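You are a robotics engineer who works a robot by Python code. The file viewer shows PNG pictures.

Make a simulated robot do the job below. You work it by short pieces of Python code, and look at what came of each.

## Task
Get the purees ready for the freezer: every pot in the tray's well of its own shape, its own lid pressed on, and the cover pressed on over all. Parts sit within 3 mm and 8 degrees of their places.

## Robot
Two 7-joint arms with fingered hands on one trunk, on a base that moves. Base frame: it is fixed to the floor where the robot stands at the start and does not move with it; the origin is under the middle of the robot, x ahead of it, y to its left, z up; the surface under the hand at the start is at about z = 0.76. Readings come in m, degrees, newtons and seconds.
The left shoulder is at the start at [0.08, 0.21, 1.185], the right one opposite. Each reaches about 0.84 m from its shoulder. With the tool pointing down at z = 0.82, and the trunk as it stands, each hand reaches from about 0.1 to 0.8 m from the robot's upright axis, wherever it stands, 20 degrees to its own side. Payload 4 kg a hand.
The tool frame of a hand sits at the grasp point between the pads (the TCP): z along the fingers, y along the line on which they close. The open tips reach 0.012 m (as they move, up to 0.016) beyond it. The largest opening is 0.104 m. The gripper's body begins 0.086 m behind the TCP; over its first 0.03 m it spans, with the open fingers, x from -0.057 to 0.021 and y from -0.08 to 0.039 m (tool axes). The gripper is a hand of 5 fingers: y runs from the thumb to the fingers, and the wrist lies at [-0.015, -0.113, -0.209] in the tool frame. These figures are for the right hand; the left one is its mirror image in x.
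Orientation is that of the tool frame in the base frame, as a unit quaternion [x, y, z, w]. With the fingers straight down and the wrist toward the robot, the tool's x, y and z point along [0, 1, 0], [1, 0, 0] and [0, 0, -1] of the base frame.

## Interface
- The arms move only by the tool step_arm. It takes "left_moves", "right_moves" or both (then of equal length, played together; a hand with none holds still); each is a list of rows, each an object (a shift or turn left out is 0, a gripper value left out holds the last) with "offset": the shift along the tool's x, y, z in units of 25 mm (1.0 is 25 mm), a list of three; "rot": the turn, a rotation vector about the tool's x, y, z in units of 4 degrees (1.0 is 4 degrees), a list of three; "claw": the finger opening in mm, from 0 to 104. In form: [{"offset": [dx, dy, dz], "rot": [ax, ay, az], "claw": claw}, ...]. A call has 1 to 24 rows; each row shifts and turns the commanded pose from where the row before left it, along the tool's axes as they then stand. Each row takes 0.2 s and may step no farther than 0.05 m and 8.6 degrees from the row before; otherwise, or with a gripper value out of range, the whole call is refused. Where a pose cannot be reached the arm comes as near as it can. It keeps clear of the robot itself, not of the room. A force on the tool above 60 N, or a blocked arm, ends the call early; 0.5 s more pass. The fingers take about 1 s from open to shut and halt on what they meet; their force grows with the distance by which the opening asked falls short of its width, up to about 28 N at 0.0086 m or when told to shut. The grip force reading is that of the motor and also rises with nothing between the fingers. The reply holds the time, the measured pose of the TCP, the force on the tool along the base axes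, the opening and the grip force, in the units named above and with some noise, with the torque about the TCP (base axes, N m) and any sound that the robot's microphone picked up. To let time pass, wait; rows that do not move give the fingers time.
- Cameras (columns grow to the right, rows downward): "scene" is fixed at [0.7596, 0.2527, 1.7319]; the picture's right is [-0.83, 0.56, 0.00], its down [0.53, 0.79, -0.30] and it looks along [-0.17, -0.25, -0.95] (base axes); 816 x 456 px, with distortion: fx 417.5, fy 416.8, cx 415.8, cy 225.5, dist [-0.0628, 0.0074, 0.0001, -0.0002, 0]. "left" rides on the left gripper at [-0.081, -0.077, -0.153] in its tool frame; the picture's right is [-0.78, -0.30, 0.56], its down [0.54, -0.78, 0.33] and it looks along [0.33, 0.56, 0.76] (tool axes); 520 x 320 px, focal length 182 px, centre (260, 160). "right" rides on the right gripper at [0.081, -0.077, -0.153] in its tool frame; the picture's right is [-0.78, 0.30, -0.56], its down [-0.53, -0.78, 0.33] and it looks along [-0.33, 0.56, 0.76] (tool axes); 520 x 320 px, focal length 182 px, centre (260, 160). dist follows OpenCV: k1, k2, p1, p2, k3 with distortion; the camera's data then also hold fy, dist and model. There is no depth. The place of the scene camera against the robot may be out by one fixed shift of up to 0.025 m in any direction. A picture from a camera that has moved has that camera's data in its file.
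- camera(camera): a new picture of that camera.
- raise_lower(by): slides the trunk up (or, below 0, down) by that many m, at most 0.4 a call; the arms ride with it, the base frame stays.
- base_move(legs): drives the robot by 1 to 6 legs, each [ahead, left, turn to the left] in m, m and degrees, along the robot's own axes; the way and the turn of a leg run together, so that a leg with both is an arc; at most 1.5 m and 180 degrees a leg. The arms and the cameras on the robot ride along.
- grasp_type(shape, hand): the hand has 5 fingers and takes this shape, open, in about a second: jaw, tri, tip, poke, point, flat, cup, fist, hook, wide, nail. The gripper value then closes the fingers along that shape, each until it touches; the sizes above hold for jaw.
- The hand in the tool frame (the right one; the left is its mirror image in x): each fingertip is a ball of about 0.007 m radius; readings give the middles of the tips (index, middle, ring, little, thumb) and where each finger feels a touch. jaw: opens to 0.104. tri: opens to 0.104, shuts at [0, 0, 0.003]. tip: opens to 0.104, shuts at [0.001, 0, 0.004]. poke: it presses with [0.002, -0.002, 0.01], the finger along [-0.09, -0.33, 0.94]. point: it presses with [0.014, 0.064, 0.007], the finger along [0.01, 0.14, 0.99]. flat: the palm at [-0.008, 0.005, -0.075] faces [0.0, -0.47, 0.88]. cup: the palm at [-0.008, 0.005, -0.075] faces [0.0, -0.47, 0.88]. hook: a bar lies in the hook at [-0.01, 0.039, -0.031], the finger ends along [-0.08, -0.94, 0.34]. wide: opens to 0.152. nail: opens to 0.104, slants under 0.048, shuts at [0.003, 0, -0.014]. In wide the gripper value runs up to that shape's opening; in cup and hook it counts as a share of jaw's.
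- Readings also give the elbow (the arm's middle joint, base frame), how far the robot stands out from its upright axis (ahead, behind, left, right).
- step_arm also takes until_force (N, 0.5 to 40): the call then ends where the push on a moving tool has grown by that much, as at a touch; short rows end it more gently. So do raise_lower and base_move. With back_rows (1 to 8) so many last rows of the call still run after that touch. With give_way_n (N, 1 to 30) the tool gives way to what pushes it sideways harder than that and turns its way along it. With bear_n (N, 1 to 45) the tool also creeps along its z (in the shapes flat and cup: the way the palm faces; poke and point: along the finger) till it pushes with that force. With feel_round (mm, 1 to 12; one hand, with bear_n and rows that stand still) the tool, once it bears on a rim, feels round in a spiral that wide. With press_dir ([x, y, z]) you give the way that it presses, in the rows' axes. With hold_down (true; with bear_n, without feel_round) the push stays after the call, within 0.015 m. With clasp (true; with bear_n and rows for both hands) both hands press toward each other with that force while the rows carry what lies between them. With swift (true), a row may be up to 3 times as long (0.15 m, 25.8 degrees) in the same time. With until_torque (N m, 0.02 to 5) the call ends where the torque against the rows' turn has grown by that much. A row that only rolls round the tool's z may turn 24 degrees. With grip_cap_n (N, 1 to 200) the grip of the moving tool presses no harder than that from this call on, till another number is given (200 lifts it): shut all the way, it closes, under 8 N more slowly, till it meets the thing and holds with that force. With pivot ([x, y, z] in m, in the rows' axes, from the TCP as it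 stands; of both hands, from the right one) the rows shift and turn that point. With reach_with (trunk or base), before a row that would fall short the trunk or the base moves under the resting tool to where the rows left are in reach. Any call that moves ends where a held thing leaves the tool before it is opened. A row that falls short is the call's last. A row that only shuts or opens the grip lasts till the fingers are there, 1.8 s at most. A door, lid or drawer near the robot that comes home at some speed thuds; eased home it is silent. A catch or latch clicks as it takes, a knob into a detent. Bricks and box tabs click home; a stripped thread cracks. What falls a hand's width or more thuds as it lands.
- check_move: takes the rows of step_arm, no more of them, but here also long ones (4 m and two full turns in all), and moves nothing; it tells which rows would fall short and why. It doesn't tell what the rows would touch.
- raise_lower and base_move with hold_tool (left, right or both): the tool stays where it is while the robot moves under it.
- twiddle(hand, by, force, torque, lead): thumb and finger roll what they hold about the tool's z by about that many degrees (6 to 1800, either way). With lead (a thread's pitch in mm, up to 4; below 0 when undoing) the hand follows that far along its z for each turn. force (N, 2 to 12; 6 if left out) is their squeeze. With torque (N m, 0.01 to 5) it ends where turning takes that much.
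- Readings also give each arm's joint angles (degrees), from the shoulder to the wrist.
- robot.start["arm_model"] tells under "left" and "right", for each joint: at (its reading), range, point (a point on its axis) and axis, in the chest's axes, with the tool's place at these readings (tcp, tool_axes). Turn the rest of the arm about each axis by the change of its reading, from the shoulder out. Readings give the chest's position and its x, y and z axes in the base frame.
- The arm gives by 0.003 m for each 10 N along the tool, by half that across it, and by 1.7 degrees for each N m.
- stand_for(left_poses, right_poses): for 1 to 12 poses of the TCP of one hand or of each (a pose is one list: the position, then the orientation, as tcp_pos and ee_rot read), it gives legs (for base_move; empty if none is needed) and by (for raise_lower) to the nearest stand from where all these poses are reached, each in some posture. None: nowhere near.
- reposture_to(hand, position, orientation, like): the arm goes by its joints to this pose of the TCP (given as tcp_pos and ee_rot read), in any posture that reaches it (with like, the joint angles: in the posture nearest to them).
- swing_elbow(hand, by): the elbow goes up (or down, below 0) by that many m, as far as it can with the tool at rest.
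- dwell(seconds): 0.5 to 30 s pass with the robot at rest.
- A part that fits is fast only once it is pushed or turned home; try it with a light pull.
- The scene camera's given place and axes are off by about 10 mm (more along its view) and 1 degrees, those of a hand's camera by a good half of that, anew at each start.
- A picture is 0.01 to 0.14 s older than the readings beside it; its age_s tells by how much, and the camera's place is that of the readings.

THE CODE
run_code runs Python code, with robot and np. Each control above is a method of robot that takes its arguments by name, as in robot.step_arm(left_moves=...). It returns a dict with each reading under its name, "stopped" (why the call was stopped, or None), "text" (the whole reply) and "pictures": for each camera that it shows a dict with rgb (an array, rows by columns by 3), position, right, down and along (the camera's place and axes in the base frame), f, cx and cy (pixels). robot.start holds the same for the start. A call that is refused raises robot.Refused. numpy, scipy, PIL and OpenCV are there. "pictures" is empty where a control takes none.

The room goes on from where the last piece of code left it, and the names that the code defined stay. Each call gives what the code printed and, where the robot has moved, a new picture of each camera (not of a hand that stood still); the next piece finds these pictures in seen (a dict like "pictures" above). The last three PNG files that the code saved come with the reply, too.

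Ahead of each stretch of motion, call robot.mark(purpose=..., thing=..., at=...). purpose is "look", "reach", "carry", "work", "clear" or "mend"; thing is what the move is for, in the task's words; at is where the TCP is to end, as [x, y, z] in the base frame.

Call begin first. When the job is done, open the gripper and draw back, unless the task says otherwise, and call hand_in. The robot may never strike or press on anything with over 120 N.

Request:
begin()

```text
The code runs in /workdir/runs/start0.
t: 0.0
left_tcp_pos: [0.4705, 0.1723, 0.9885]
left_ee_rot: [0.707, 0.707, 0.0, -0.001]
left_force: [-0.8, 0.3, -0.1]
left_torque: [0.03, 0.0, 0.02]
left_gripper_width: 0.1036
left_gripper_force: 0.1
left_shape: jaw
left_fingertips: [[-0.0063, 0.0587, 0.0033], [0.0108, 0.0587, 0.0037], [0.028, 0.0599, 0.0], [0.0423, 0.0576, -0.019], [-0.0001, -0.0596, 0.002]]
left_joint angles: [-3.7, 34.1, -1.3, 117.9, -2.5, -115.0, 3.2]
left_elbow: [0.232, 0.2024, 0.9251]
right_tcp_pos: [0.5502, -0.2405, 0.9896]
right_ee_rot: [0.707, 0.707, -0.001, -0.001]
right_force: [-0.4, -0.1, 0.0]
right_torque: [0.01, 0.0, -0.01]
right_gripper_width: 0.1036
right_gripper_force: 0.0
right_shape: jaw
right_fingertips: [[0.0066, 0.058, 0.0023], [-0.0103, 0.0594, 0.0036], [-0.0285, 0.0586, 0.0002], [-0.0432, 0.0571, -0.0188], [-0.0007, -0.0599, 0.0021]]
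right_joint angles: [8.2, 42.4, -1.0, 99.7, 5.2, -105.2, -4.2]
right_elbow: [0.2652, -0.2364, 0.9498]
trunk travel left (down, up): [-0.56, 0.28]
robot x, y, heading: [-0.0026, -0.0001, -0.0]
stands out: [0.626, 0.27, 0.278, 0.304]
chest position: [0.003, -0.0011, 1.1847]
chest axes: [[1.0, 0.0, -0.0027], [0.0, 1.0, 0.0002], [0.0027, -0.0002, 1.0]]
at 0 s; pictures: scene, right, left
```

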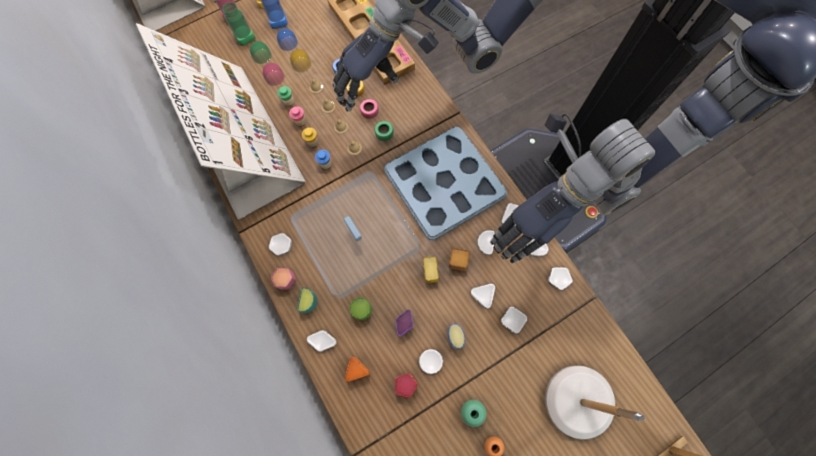

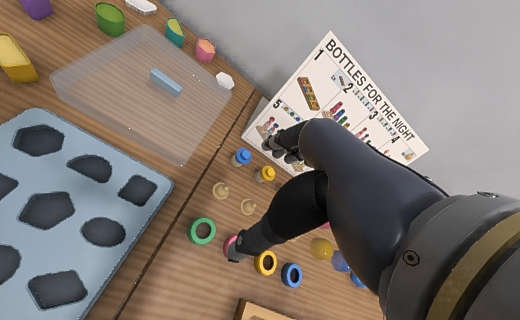

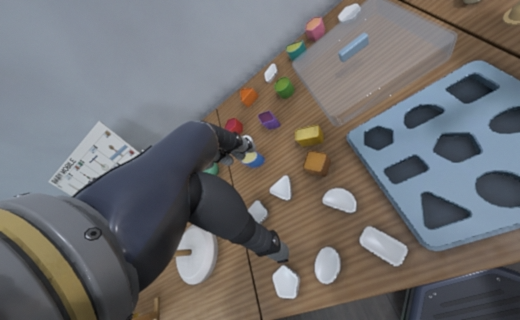

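```python
import numpy as np, cv2, json
from PIL import Image
S=robot.start
print(S.keys())
for k,v in S['pictures'].items():
    print(k,{a:(b if a!='rgb' else b.shape) for a,b in v.items()})
print(json.dumps(S['arm_model'],default=str)[:4000])
def up(img,box,s,name):
    x0,y0,x1,y1=box
    im=Image.fromarray(img[y0:y1,x0:x1]).resize(((x1-x0)*s,(y1-y0)*s),Image.BICUBIC)
    im.save(name)
P0=S['pictures']
up(P0['scene']['rgb'],(240,110,620,420),4,'a.png')
up(P0['left']['rgb'],(200,0,520,320),4,'b.png')
up(P0['right']['rgb'],(0,0,280,320),4,'c.png')
```

```text
dict_keys(['stopped', 'text', 't', 'left_tcp_pos', 'left_ee_rot', 'left_force', 'left_torque', 'left_gripper_width', 'left_gripper_force', 'left_shape', 'left_fingertips', 'left_joint angles', 'left_elbow', 'right_tcp_pos', 'right_ee_rot', 'right_force', 'right_torque', 'right_gripper_width', 'right_gripper_force', 'right_shape', 'right_fingertips', 'right_joint angles', 'right_elbow', 'trunk travel left (down, up)', 'robot x, y, heading', 'stands out', 'chest position', 'chest axes', 'pictures', 'arm_model'])
scene {'position': array([0.7596, 0.2527, 1.7319]), 'right': array([-0.8277,  0.5612,  0.    ]), 'down': array([ 0.5348,  0.7888, -0.303 ]), 'along': array([-0.1701, -0.2508, -0.953 ]), 'f': 417.5, 'cx': 415.8, 'cy': 225.5, 'fy': 416.8, 'dist': array([-0.0628,  0.0074,  0.0001, -0.0002,  0.    ]), 'model': 'radial', 'age_s': 0.117, 'rgb': (456, 816, 3)}
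right {'position': array([ 0.4734, -0.1585,  1.1397]), 'right': array([ 0.2955, -0.7777,  0.5549]), 'down': array([-0.7769, -0.5336, -0.3343]), 'along': array([ 0.556 , -0.3323, -0.7619]), 'f': 181.6, 'cx': 260.0, 'cy': 160.0, 'age_s': 0.041, 'rgb': (320, 520, 3)}
left {'position': array([0.3932, 0.0898, 1.1428]), 'right': array([-0.2964, -0.776 , -0.5567]), 'down': array([-0.7775,  0.5345, -0.3313]), 'along': array([ 0.5547,  0.3347, -0.7618]), 'f': 181.6, 'cx': 260.0, 'cy': 160.0, 'age_s': 0.034, 'rgb': (320, 520, 3)}
{"left": {"at": [-3.71, 34.07, -1.27, 117.92, -2.53, -114.98, 3.15], "range": [[-107.0, 107.0], [-66.0, 124.0], [-147.0, 147.0], [2.0, 147.0], [-164.0, 164.0], [-115.0, 115.0], [-172.0, 172.0]], "point": [[0.0767, 0.2102, 0.0703], [0.0769, 0.2102, 0.0003], [0.1274, 0.207, -0.0742], [0.2288, 0.2008, -0.259], [0.2558, 0.1974, -0.1648], [0.3506, 0.1872, 0.0155], [0.393, 0.1872, -0.0402]], "axis": [[-0.0027, 0.0002, 1.0], [-0.0647, -0.9979, 0.0], [-0.5612, 0.0364, 0.8269], [-0.083, -0.9965, -0.0125], [-0.4649, 0.0498, -0.884], [-0.0439, -0.9985, -0.0331], [-0.6052, 0.0002, 0.7961]], "slides": [false, false, false, false, false, false, false], "tcp": [0.4649, 0.1722, -0.1932], "tool_axes": [[0.0001, 1.0, -0.0002], [1.0, -0.0001, 0.0042], [0.0042, -0.0002, -1.0]]}, "right": {"at": [8.21, 42.44, -0.99, 99.69, 5.25, -105.18, -4.18], "range": [[-107.0, 107.0], [-66.0, 124.0], [-147.0, 147.0], [2.0, 147.0], [-164.0, 164.0], [-115.0, 115.0], [-172.0, 172.0]], "point": [[0.0767, -0.2098, 0.0703], [0.0769, -0.2098, 0.0003], [0.1371, -0.2185, -0.0659], [0.2632, -0.237, -0.234], [0.3059, -0.2416, -0.1459], [0.4299, -0.256, 0.0155], [0.4722, -0.256, -0.0402]], "axis": [[0.0027, -0.0002, -1.0], [-0.1429, -0.9897, -0.0002], [0.6699, -0.0966, -0.7361], [-0.1303, -0.9914, 0.0115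], [0.6078, -0.0707, 0.7909], [-0.0581, -0.9973, -0.0445], [0.6052, 0.0003, -0.7961]], "slides": [false, false, false, false, false, false, false], "tcp": [0.5442, -0.2409, -0.1933], "tool_axes": [[0.0, 1.0, 0.0003], [1.0, 0.0, 0.0042], [0.0042, 0.0003, -1.0]]}}
at 0 s; pictures: a.png, b.png, c.png
```

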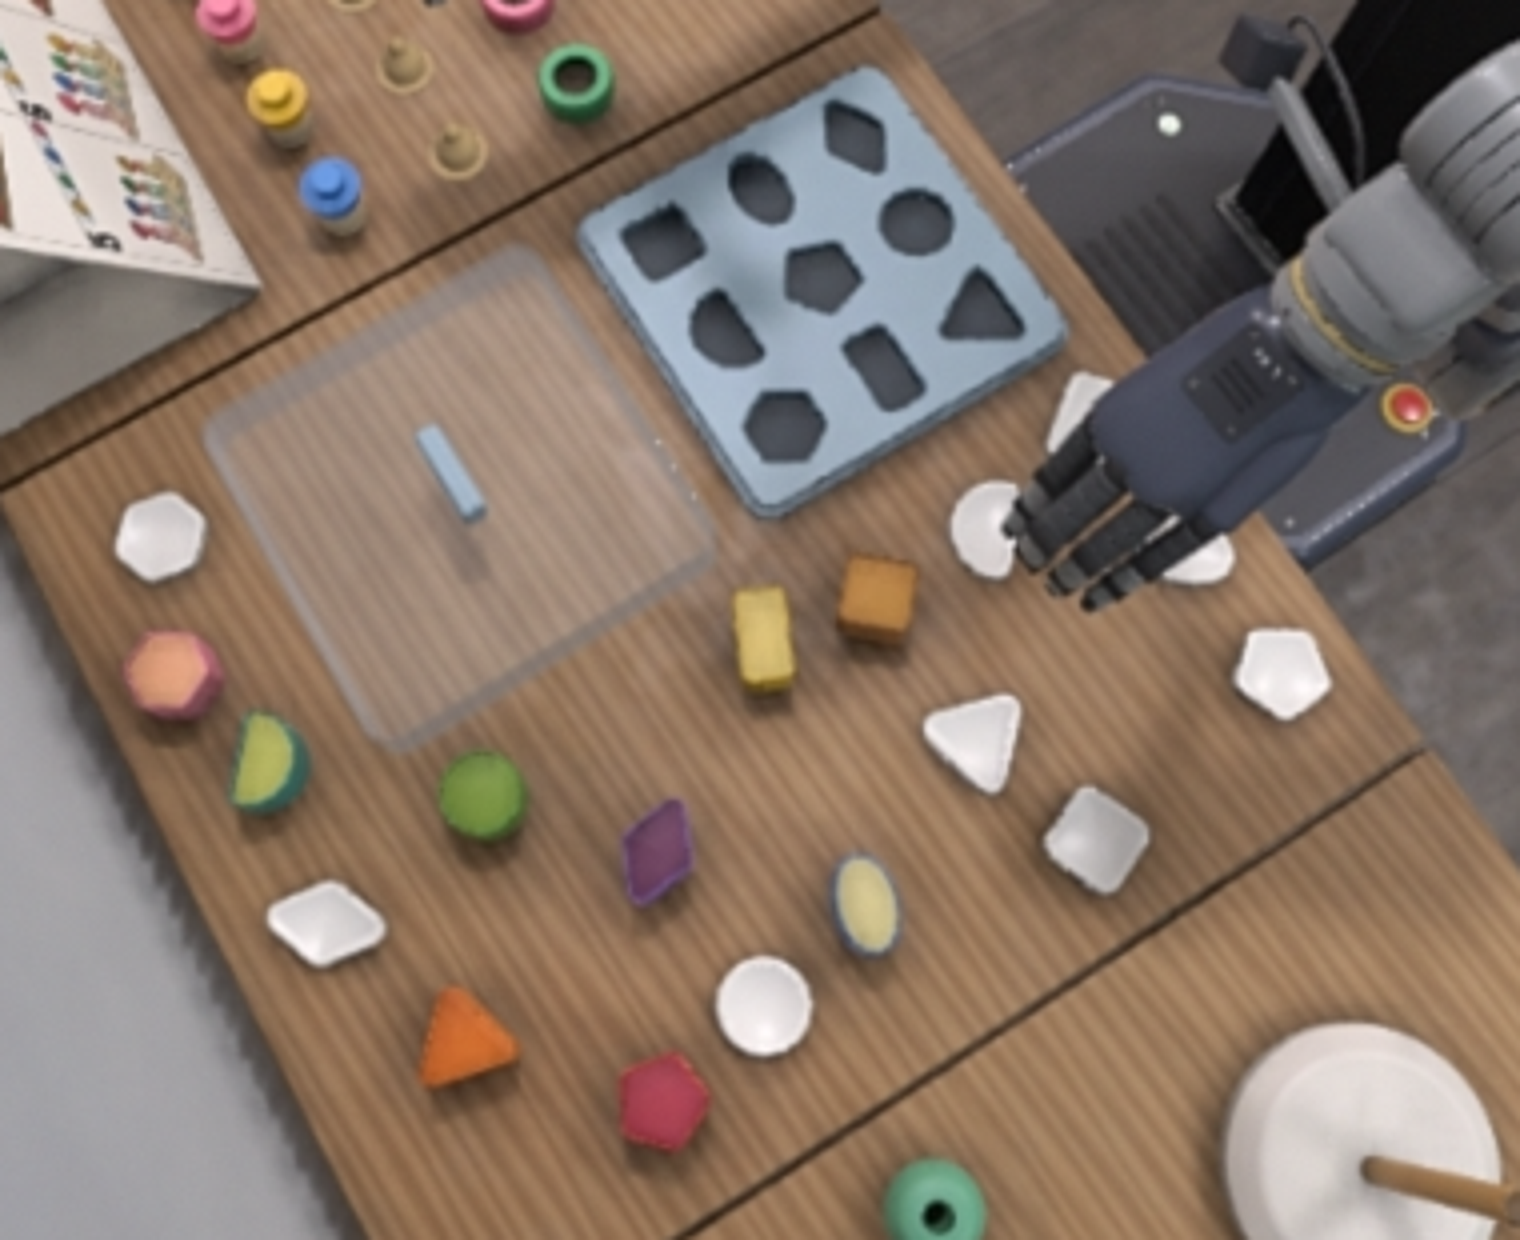

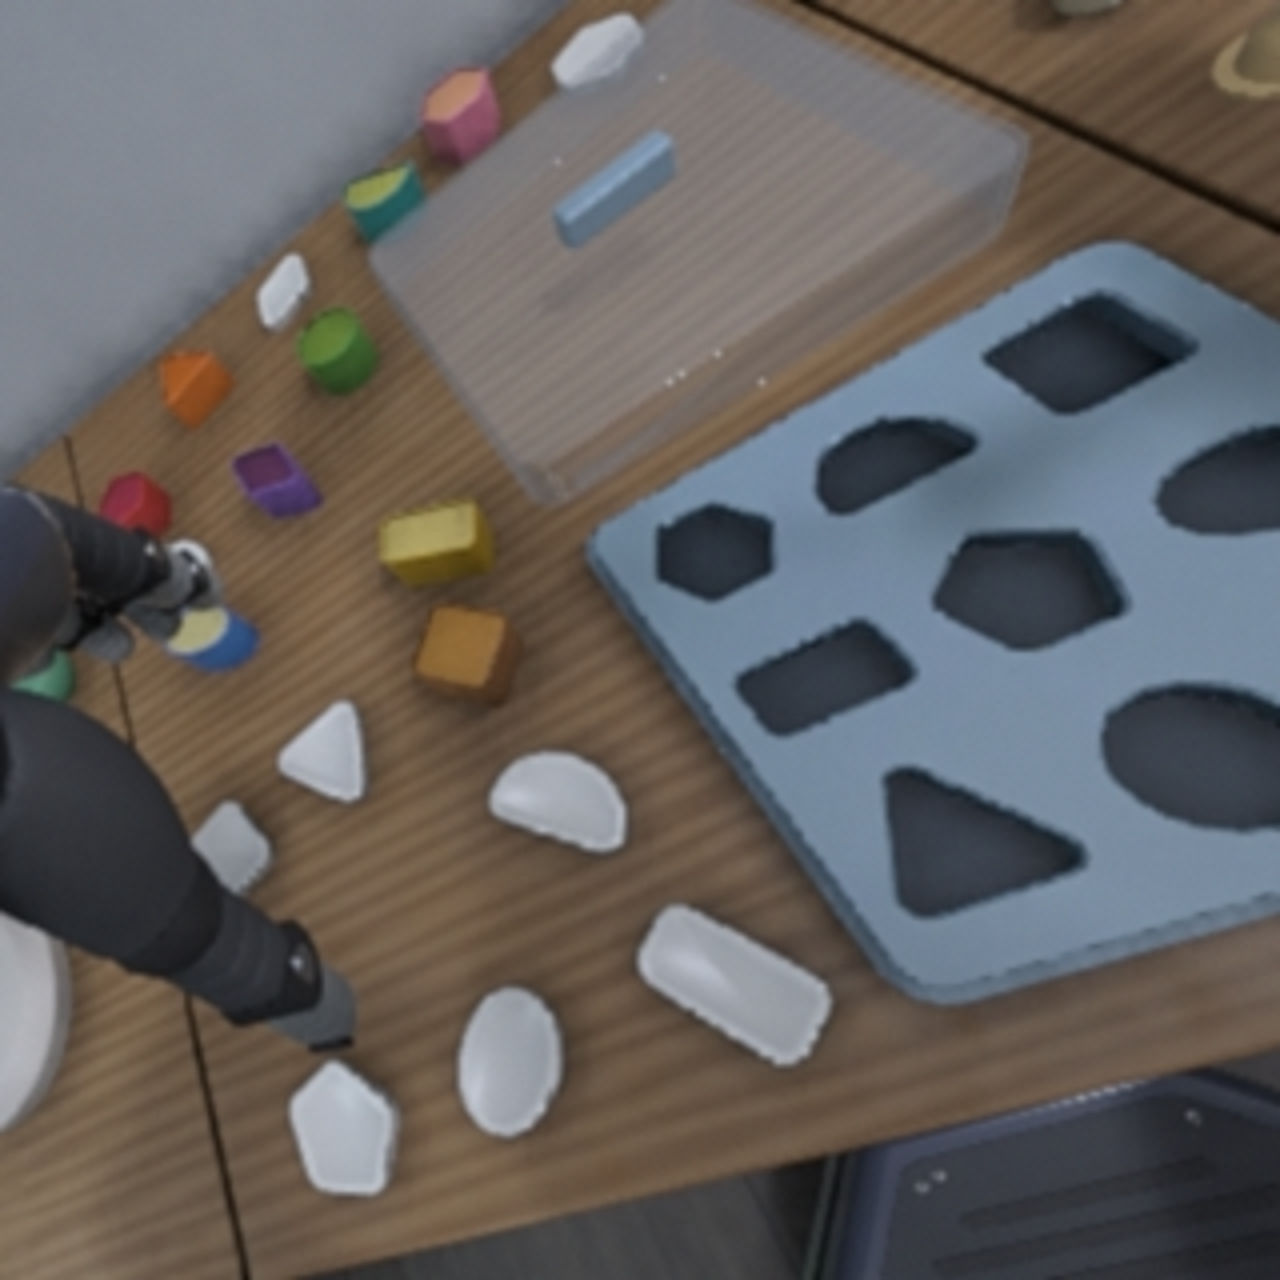

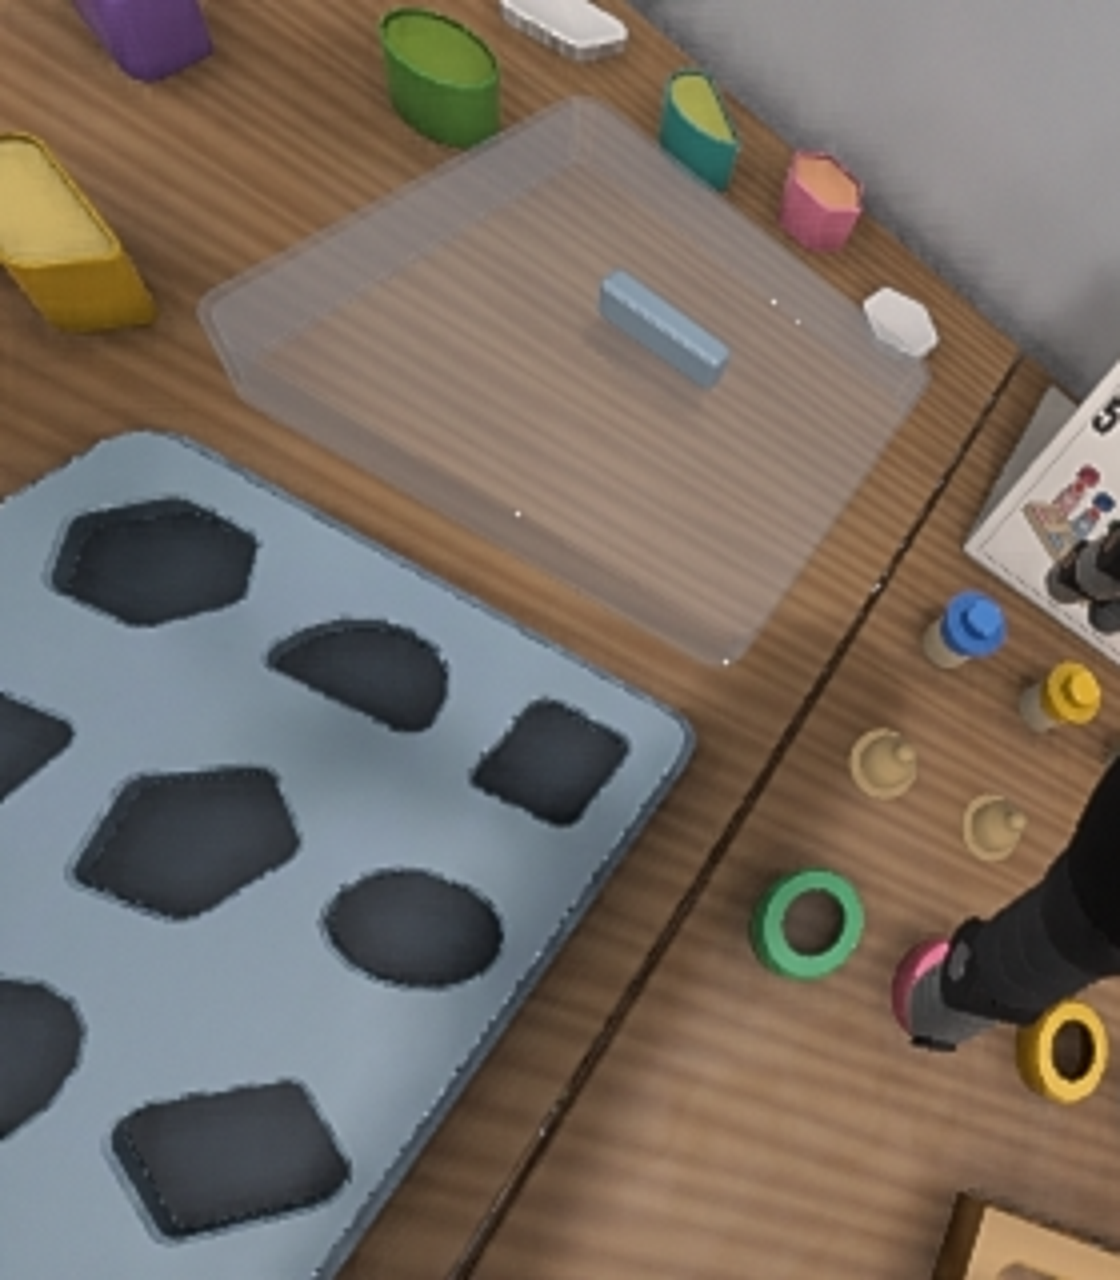

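```python
import time
def avgcam(c,n=8):
    ims=[];d=None
    for i in range(n):
        r=robot.camera(camera=c); d=r['pictures'][c]; ims.append(d['rgb'].astype(np.float32))
    d=dict(d); d['rgb']=np.clip(np.mean(ims,0),0,255).astype(np.uint8); d['f32']=np.mean(ims,0); d['sd']=np.std(ims,0).mean()
    d['read']={k:v for k,v in r.items() if k not in('pictures','text')}
    return d,r
A0={}
for c in ['scene','left','right']:
    A0[c],r=avgcam(c)
    print(c,A0[c]['sd'],A0[c]['position'],A0[c]['along'])
print(r['text'])
def proj(cam,P):
    P=np.asarray(P,float)
    d=P-cam['position']
    x=d@cam['right'];y=d@cam['down'];z=d@cam['along']
    x=x/z;y=y/z
    if 'dist' in cam:
        k1,k2,p1,p2,k3=cam['dist'];r2=x*x+y*y
        s=1+k1*r2+k2*r2*r2+k3*r2**3
        x,y=x*s+2*p1*x*y+p2*(r2+2*x*x), y*s+p1*(r2+2*y*y)+2*p2*x*y
    return np.stack([cam['f']*x+cam['cx'],cam.get('fy',cam['f'])*y+cam['cy']],-1)
def ray(cam,uv):
    uv=np.asarray(uv,float)
    xd=(uv[...,0]-cam['cx'])/cam['f'];yd=(uv[...,1]-cam['cy'])/cam.get('fy',cam['f'])
    x,y=xd,yd
    if 'dist' in cam:
        k1,k2,p1,p2,k3=cam['dist']
        for i in range(10):
            r2=x*x+y*y;s=1+k1*r2+k2*r2*r2+k3*r2**3
            x,y=(xd-(2*p1*x*y+p2*(r2+2*x*x)))/s,(yd-(p1*(r2+2*y*y)+2*p2*x*y))/s
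    return x[...,None]*cam['right']+y[...,None]*cam['down']+cam['along']
def unproj(cam,uv,z):
    d=ray(cam,uv);t=(z-cam['position'][2])/d[...,2]
    return cam['position']+d*t[...,None]
def ortho(cam,z,xr=(0.25,0.9),yr=(-0.25,0.45),res=0.0005,grid=0.05):
    # up = +x, left = +y
    xs=np.arange(xr[1],xr[0],-res);ys=np.arange(yr[1],yr[0],-res)
    X,Y=np.meshgrid(xs,ys,indexing='ij')
    P=np.stack([X,Y,np.full_like(X,z)],-1)
    uv=proj(cam,P).astype(np.float32)
    im=cv2.remap(cam['rgb'],uv[...,0],uv[...,1],cv2.INTER_CUBIC)
    im=im.copy()
    if grid:
        for gx in np.arange(np.ceil(xr[0]/grid)*grid,xr[1],grid):
            r=int(round((xr[1]-gx)/res)); 
            if r<im.shape[0]:
                im[r,::4]=(255,255,0); cv2.putText(im,'%.2f'%gx,(2,r-2),0,0.45,(255,255,0),1)
        for gy in np.arange(np.ceil(yr[0]/grid)*grid,yr[1],grid):
            c=int(round((yr[1]-gy)/res)); 
            if c<im.shape[1]:
                im[::4,c]=(255,255,0); cv2.putText(im,'%.2f'%gy,(c+2,12),0,0.45,(255,255,0),1)
    return im
for c,n in zip(['scene','left','right'],'abc'):
    Image.fromarray(ortho(A0[c],0.77)).save(n+'.png')
```

```text
scene 0.70836735 [0.7596 0.2527 1.7319] [-0.1701 -0.2508 -0.953 ]
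left 2.5783384 [0.3932 0.0898 1.1428] [ 0.5547  0.3347 -0.7618]
right 4.786607 [ 0.4734 -0.1585  1.1397] [ 0.556  -0.3323 -0.7619]
taken
at 0 s; pictures: a.png, b.png, c.png
```

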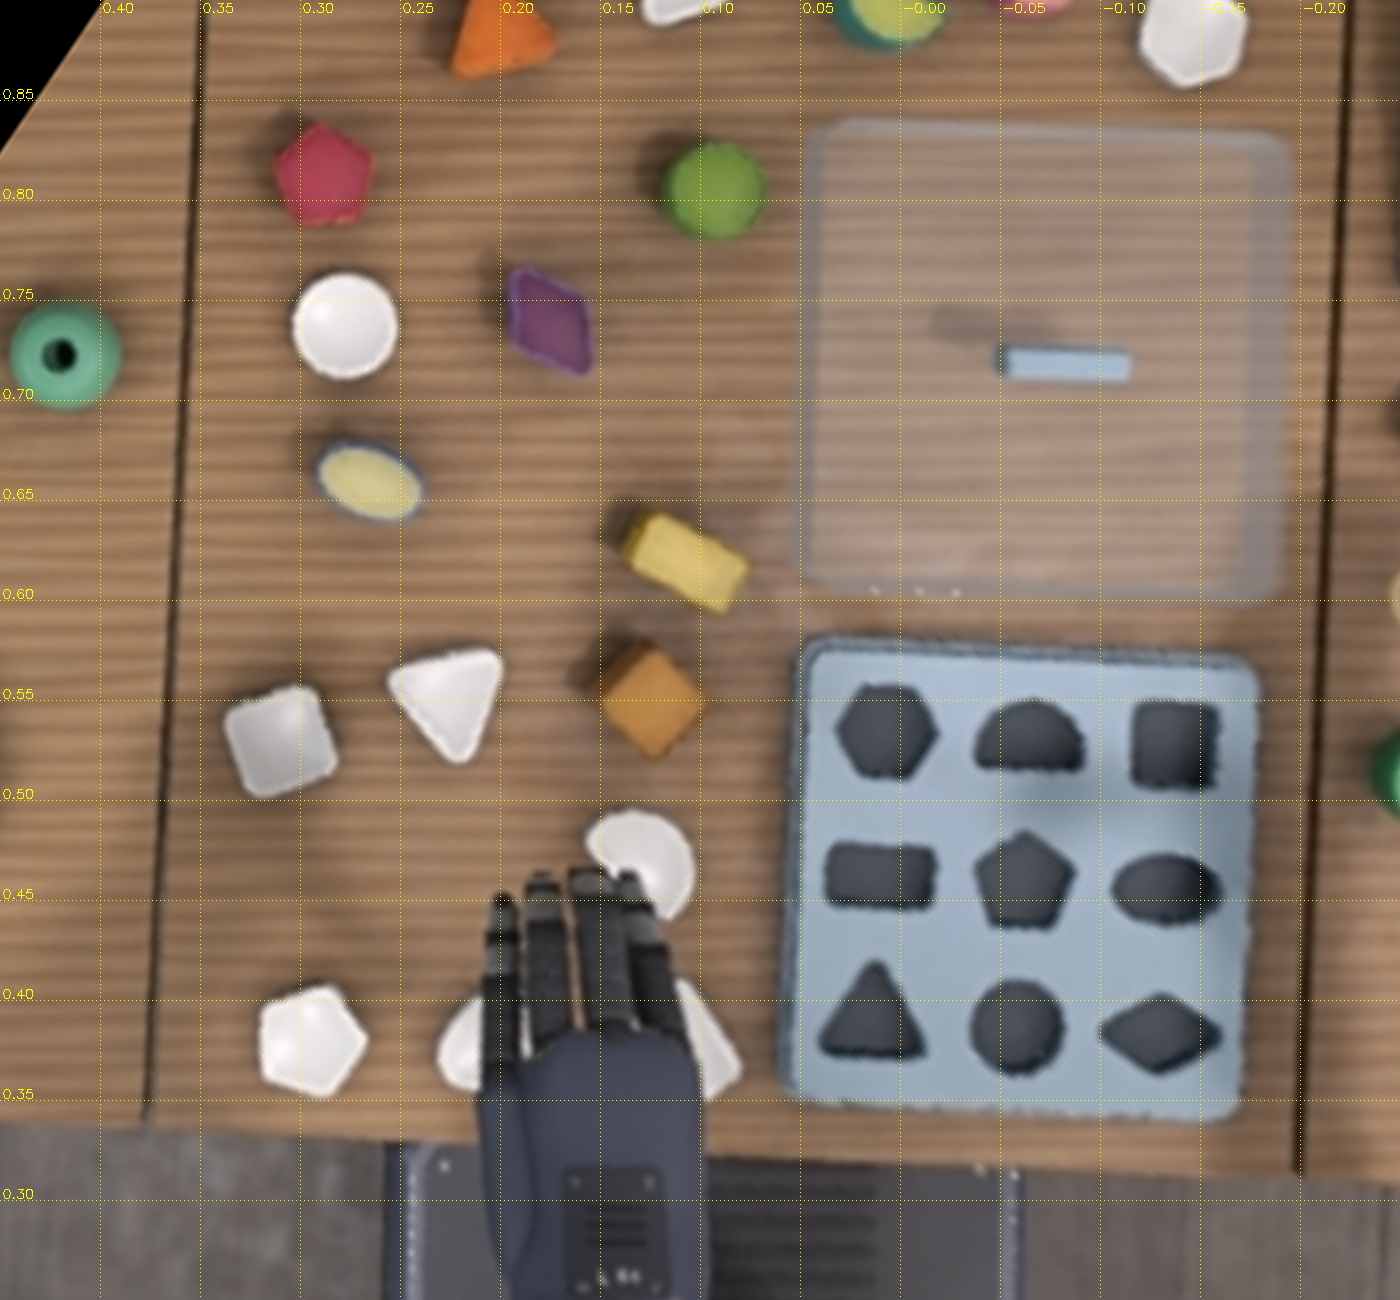

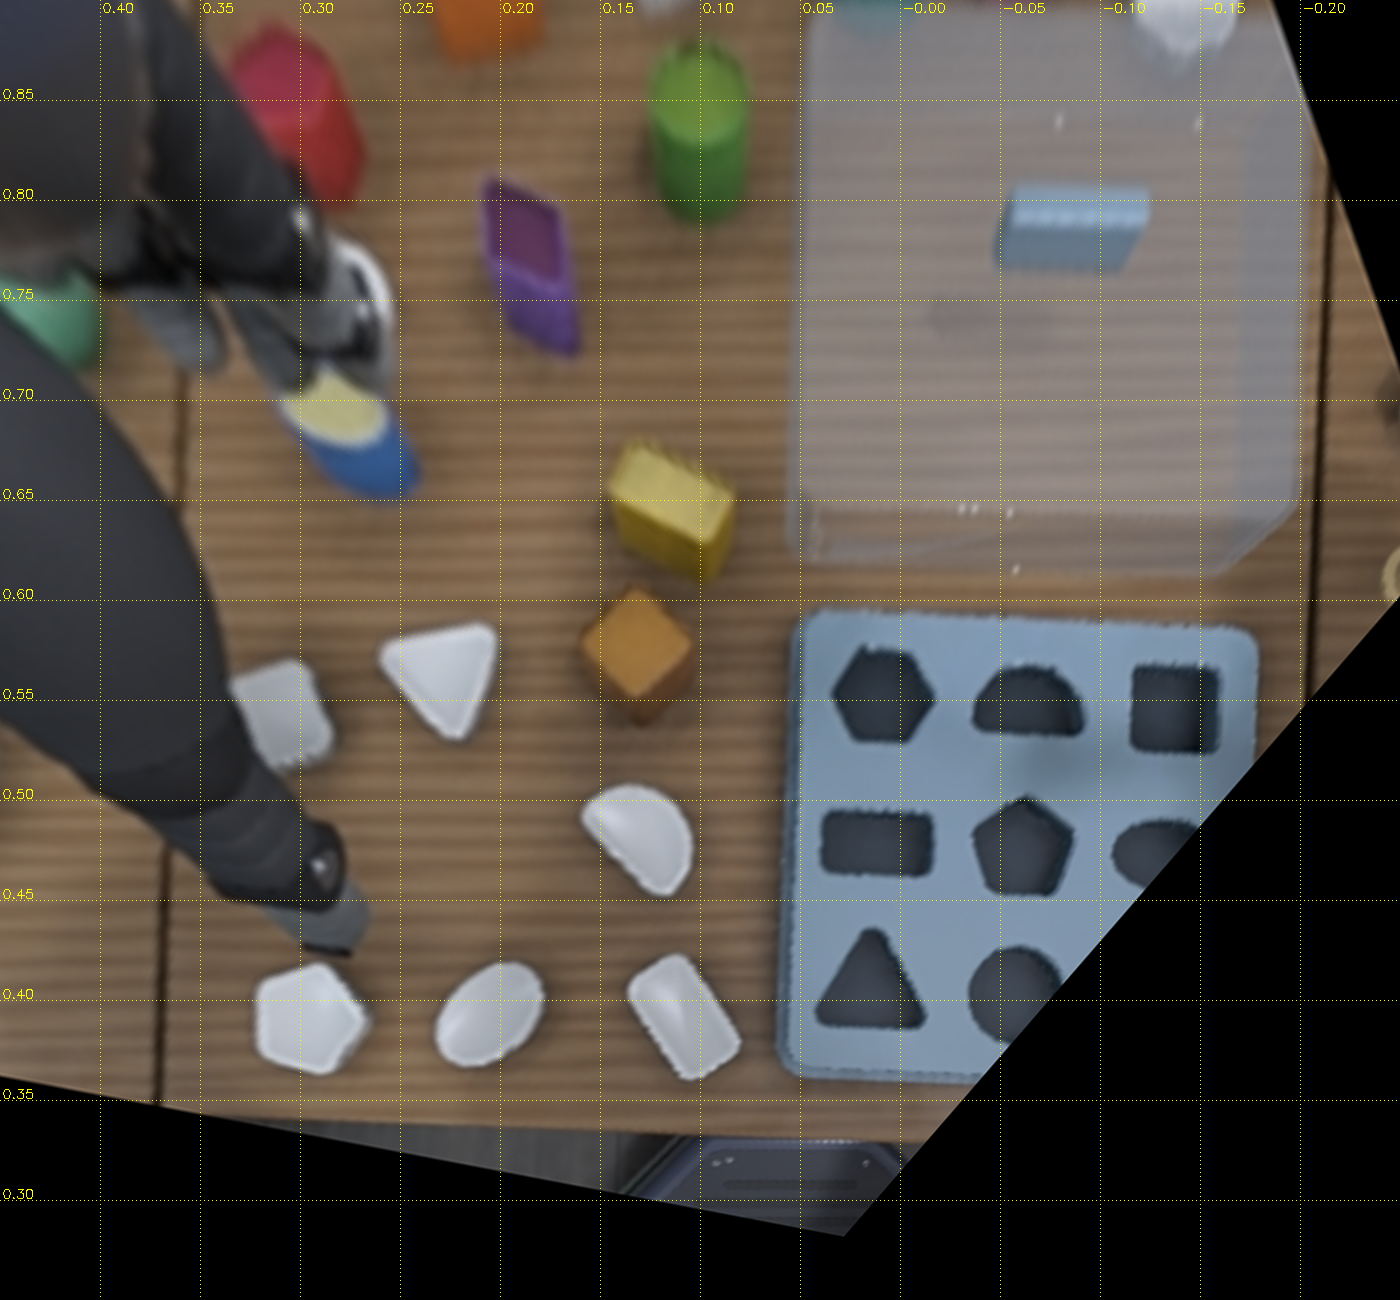

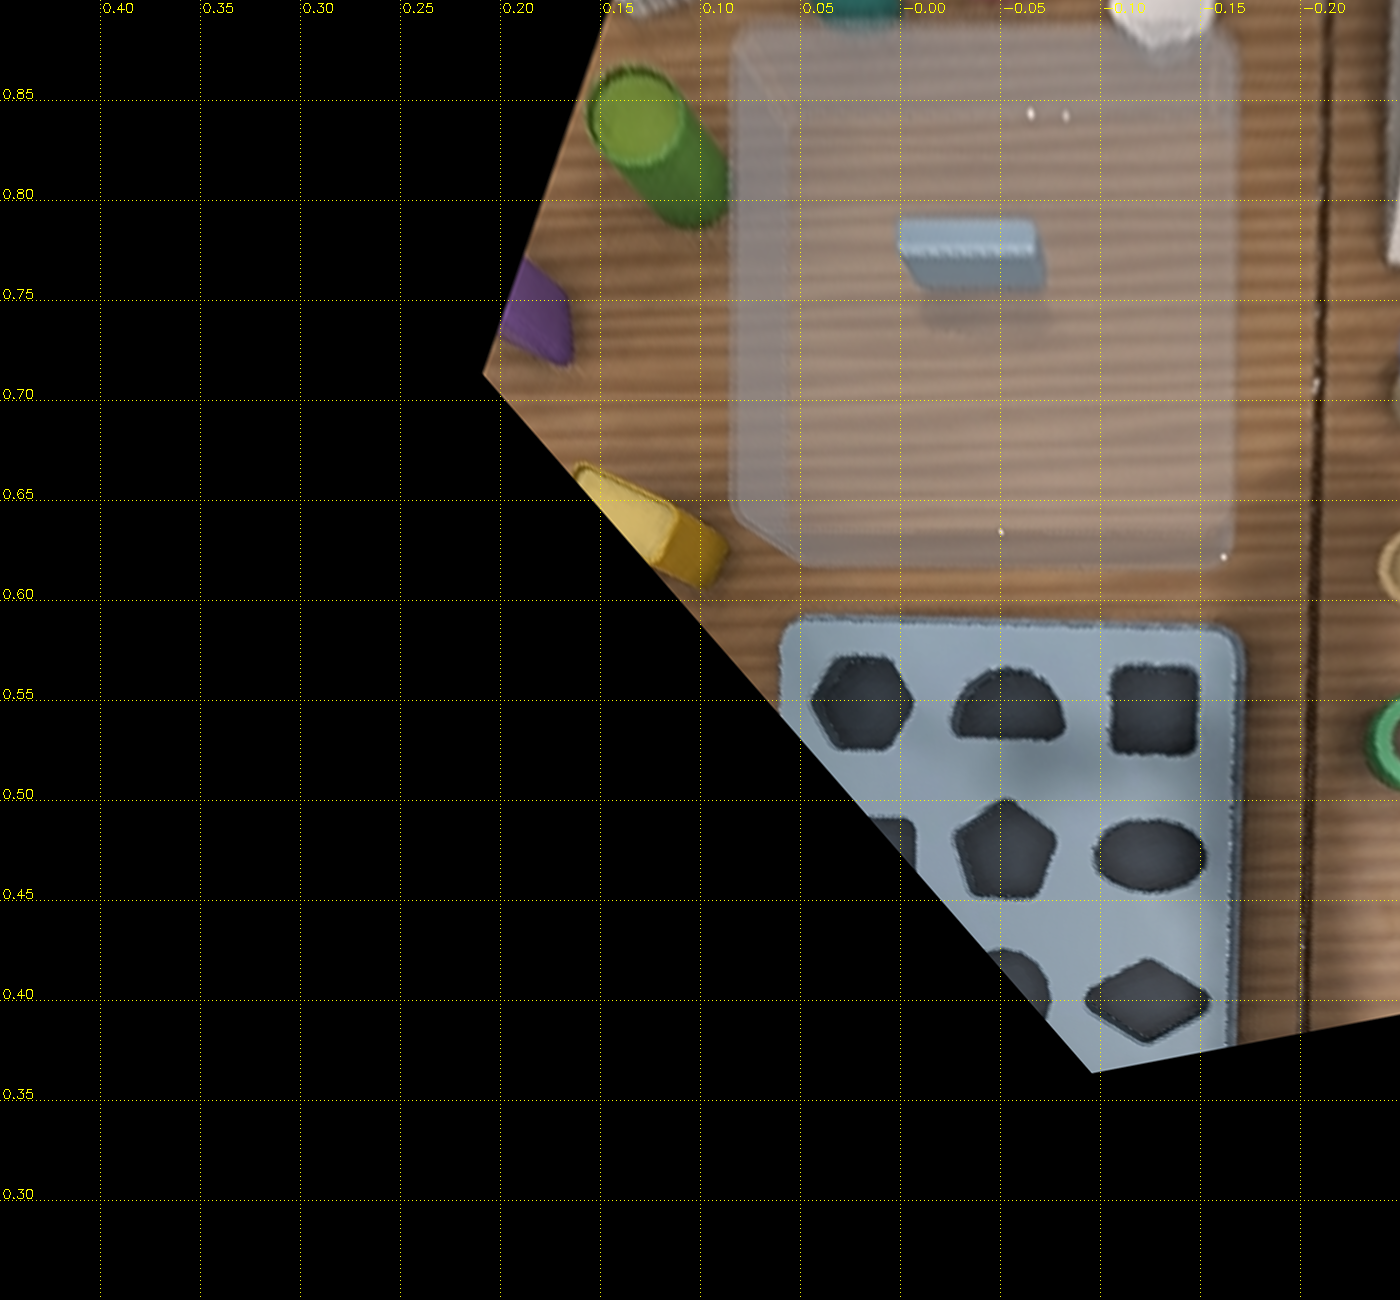

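```python
Image.fromarray(ortho(A0['scene'],0.79,xr=(0.3,1.0),yr=(-0.25,0.45))).save('a.png')
up(A0['right']['rgb'],(70,0,250,110),8,'b.png')
up(A0['left']['rgb'],(260,170,420,310),9,'c.png')
print(r.keys())
q=[0.7071,0.7071,0,0]
for p in [[0.93,-0.05,0.79],[0.9,0.2,0.79],[0.82,0.29,0.79],[0.81,0.1,0.79],[0.755,0.18,0.79],[0.4,-0.128,0.79]]:
    try:
        rr=robot.stand_for(left_poses=[p+q]); print(p,rr['text'])
    except Exception as e: print(p,e)
```

```text
dict_keys(['stopped', 'text', 'taken', 'pictures'])
[0.93, -0.05, 0.79] legs: [[0.15, 0.075, 0.0], [0.0, 0.0, -60.0]]
by: -0.1
[0.9, 0.2, 0.79] legs: [[0.15, 0.075, 0.0], [0.0, 0.0, -30.0]]
by: -0.1
[0.82, 0.29, 0.79] legs: [[0.15, 0.075, 0.0]]
by: -0.2
[0.81, 0.1, 0.79] legs: [[0.15, 0.075, 0.0], [0.0, 0.0, -15.0]]
by: 0.0
[0.755, 0.18, 0.79] legs: [[0.15, 0.075, 0.0]]
by: 0.0
[0.4, -0.128, 0.79] legs: []
by: 0.0
at 0 s; pictures: scene, a.png, b.png, c.png
```

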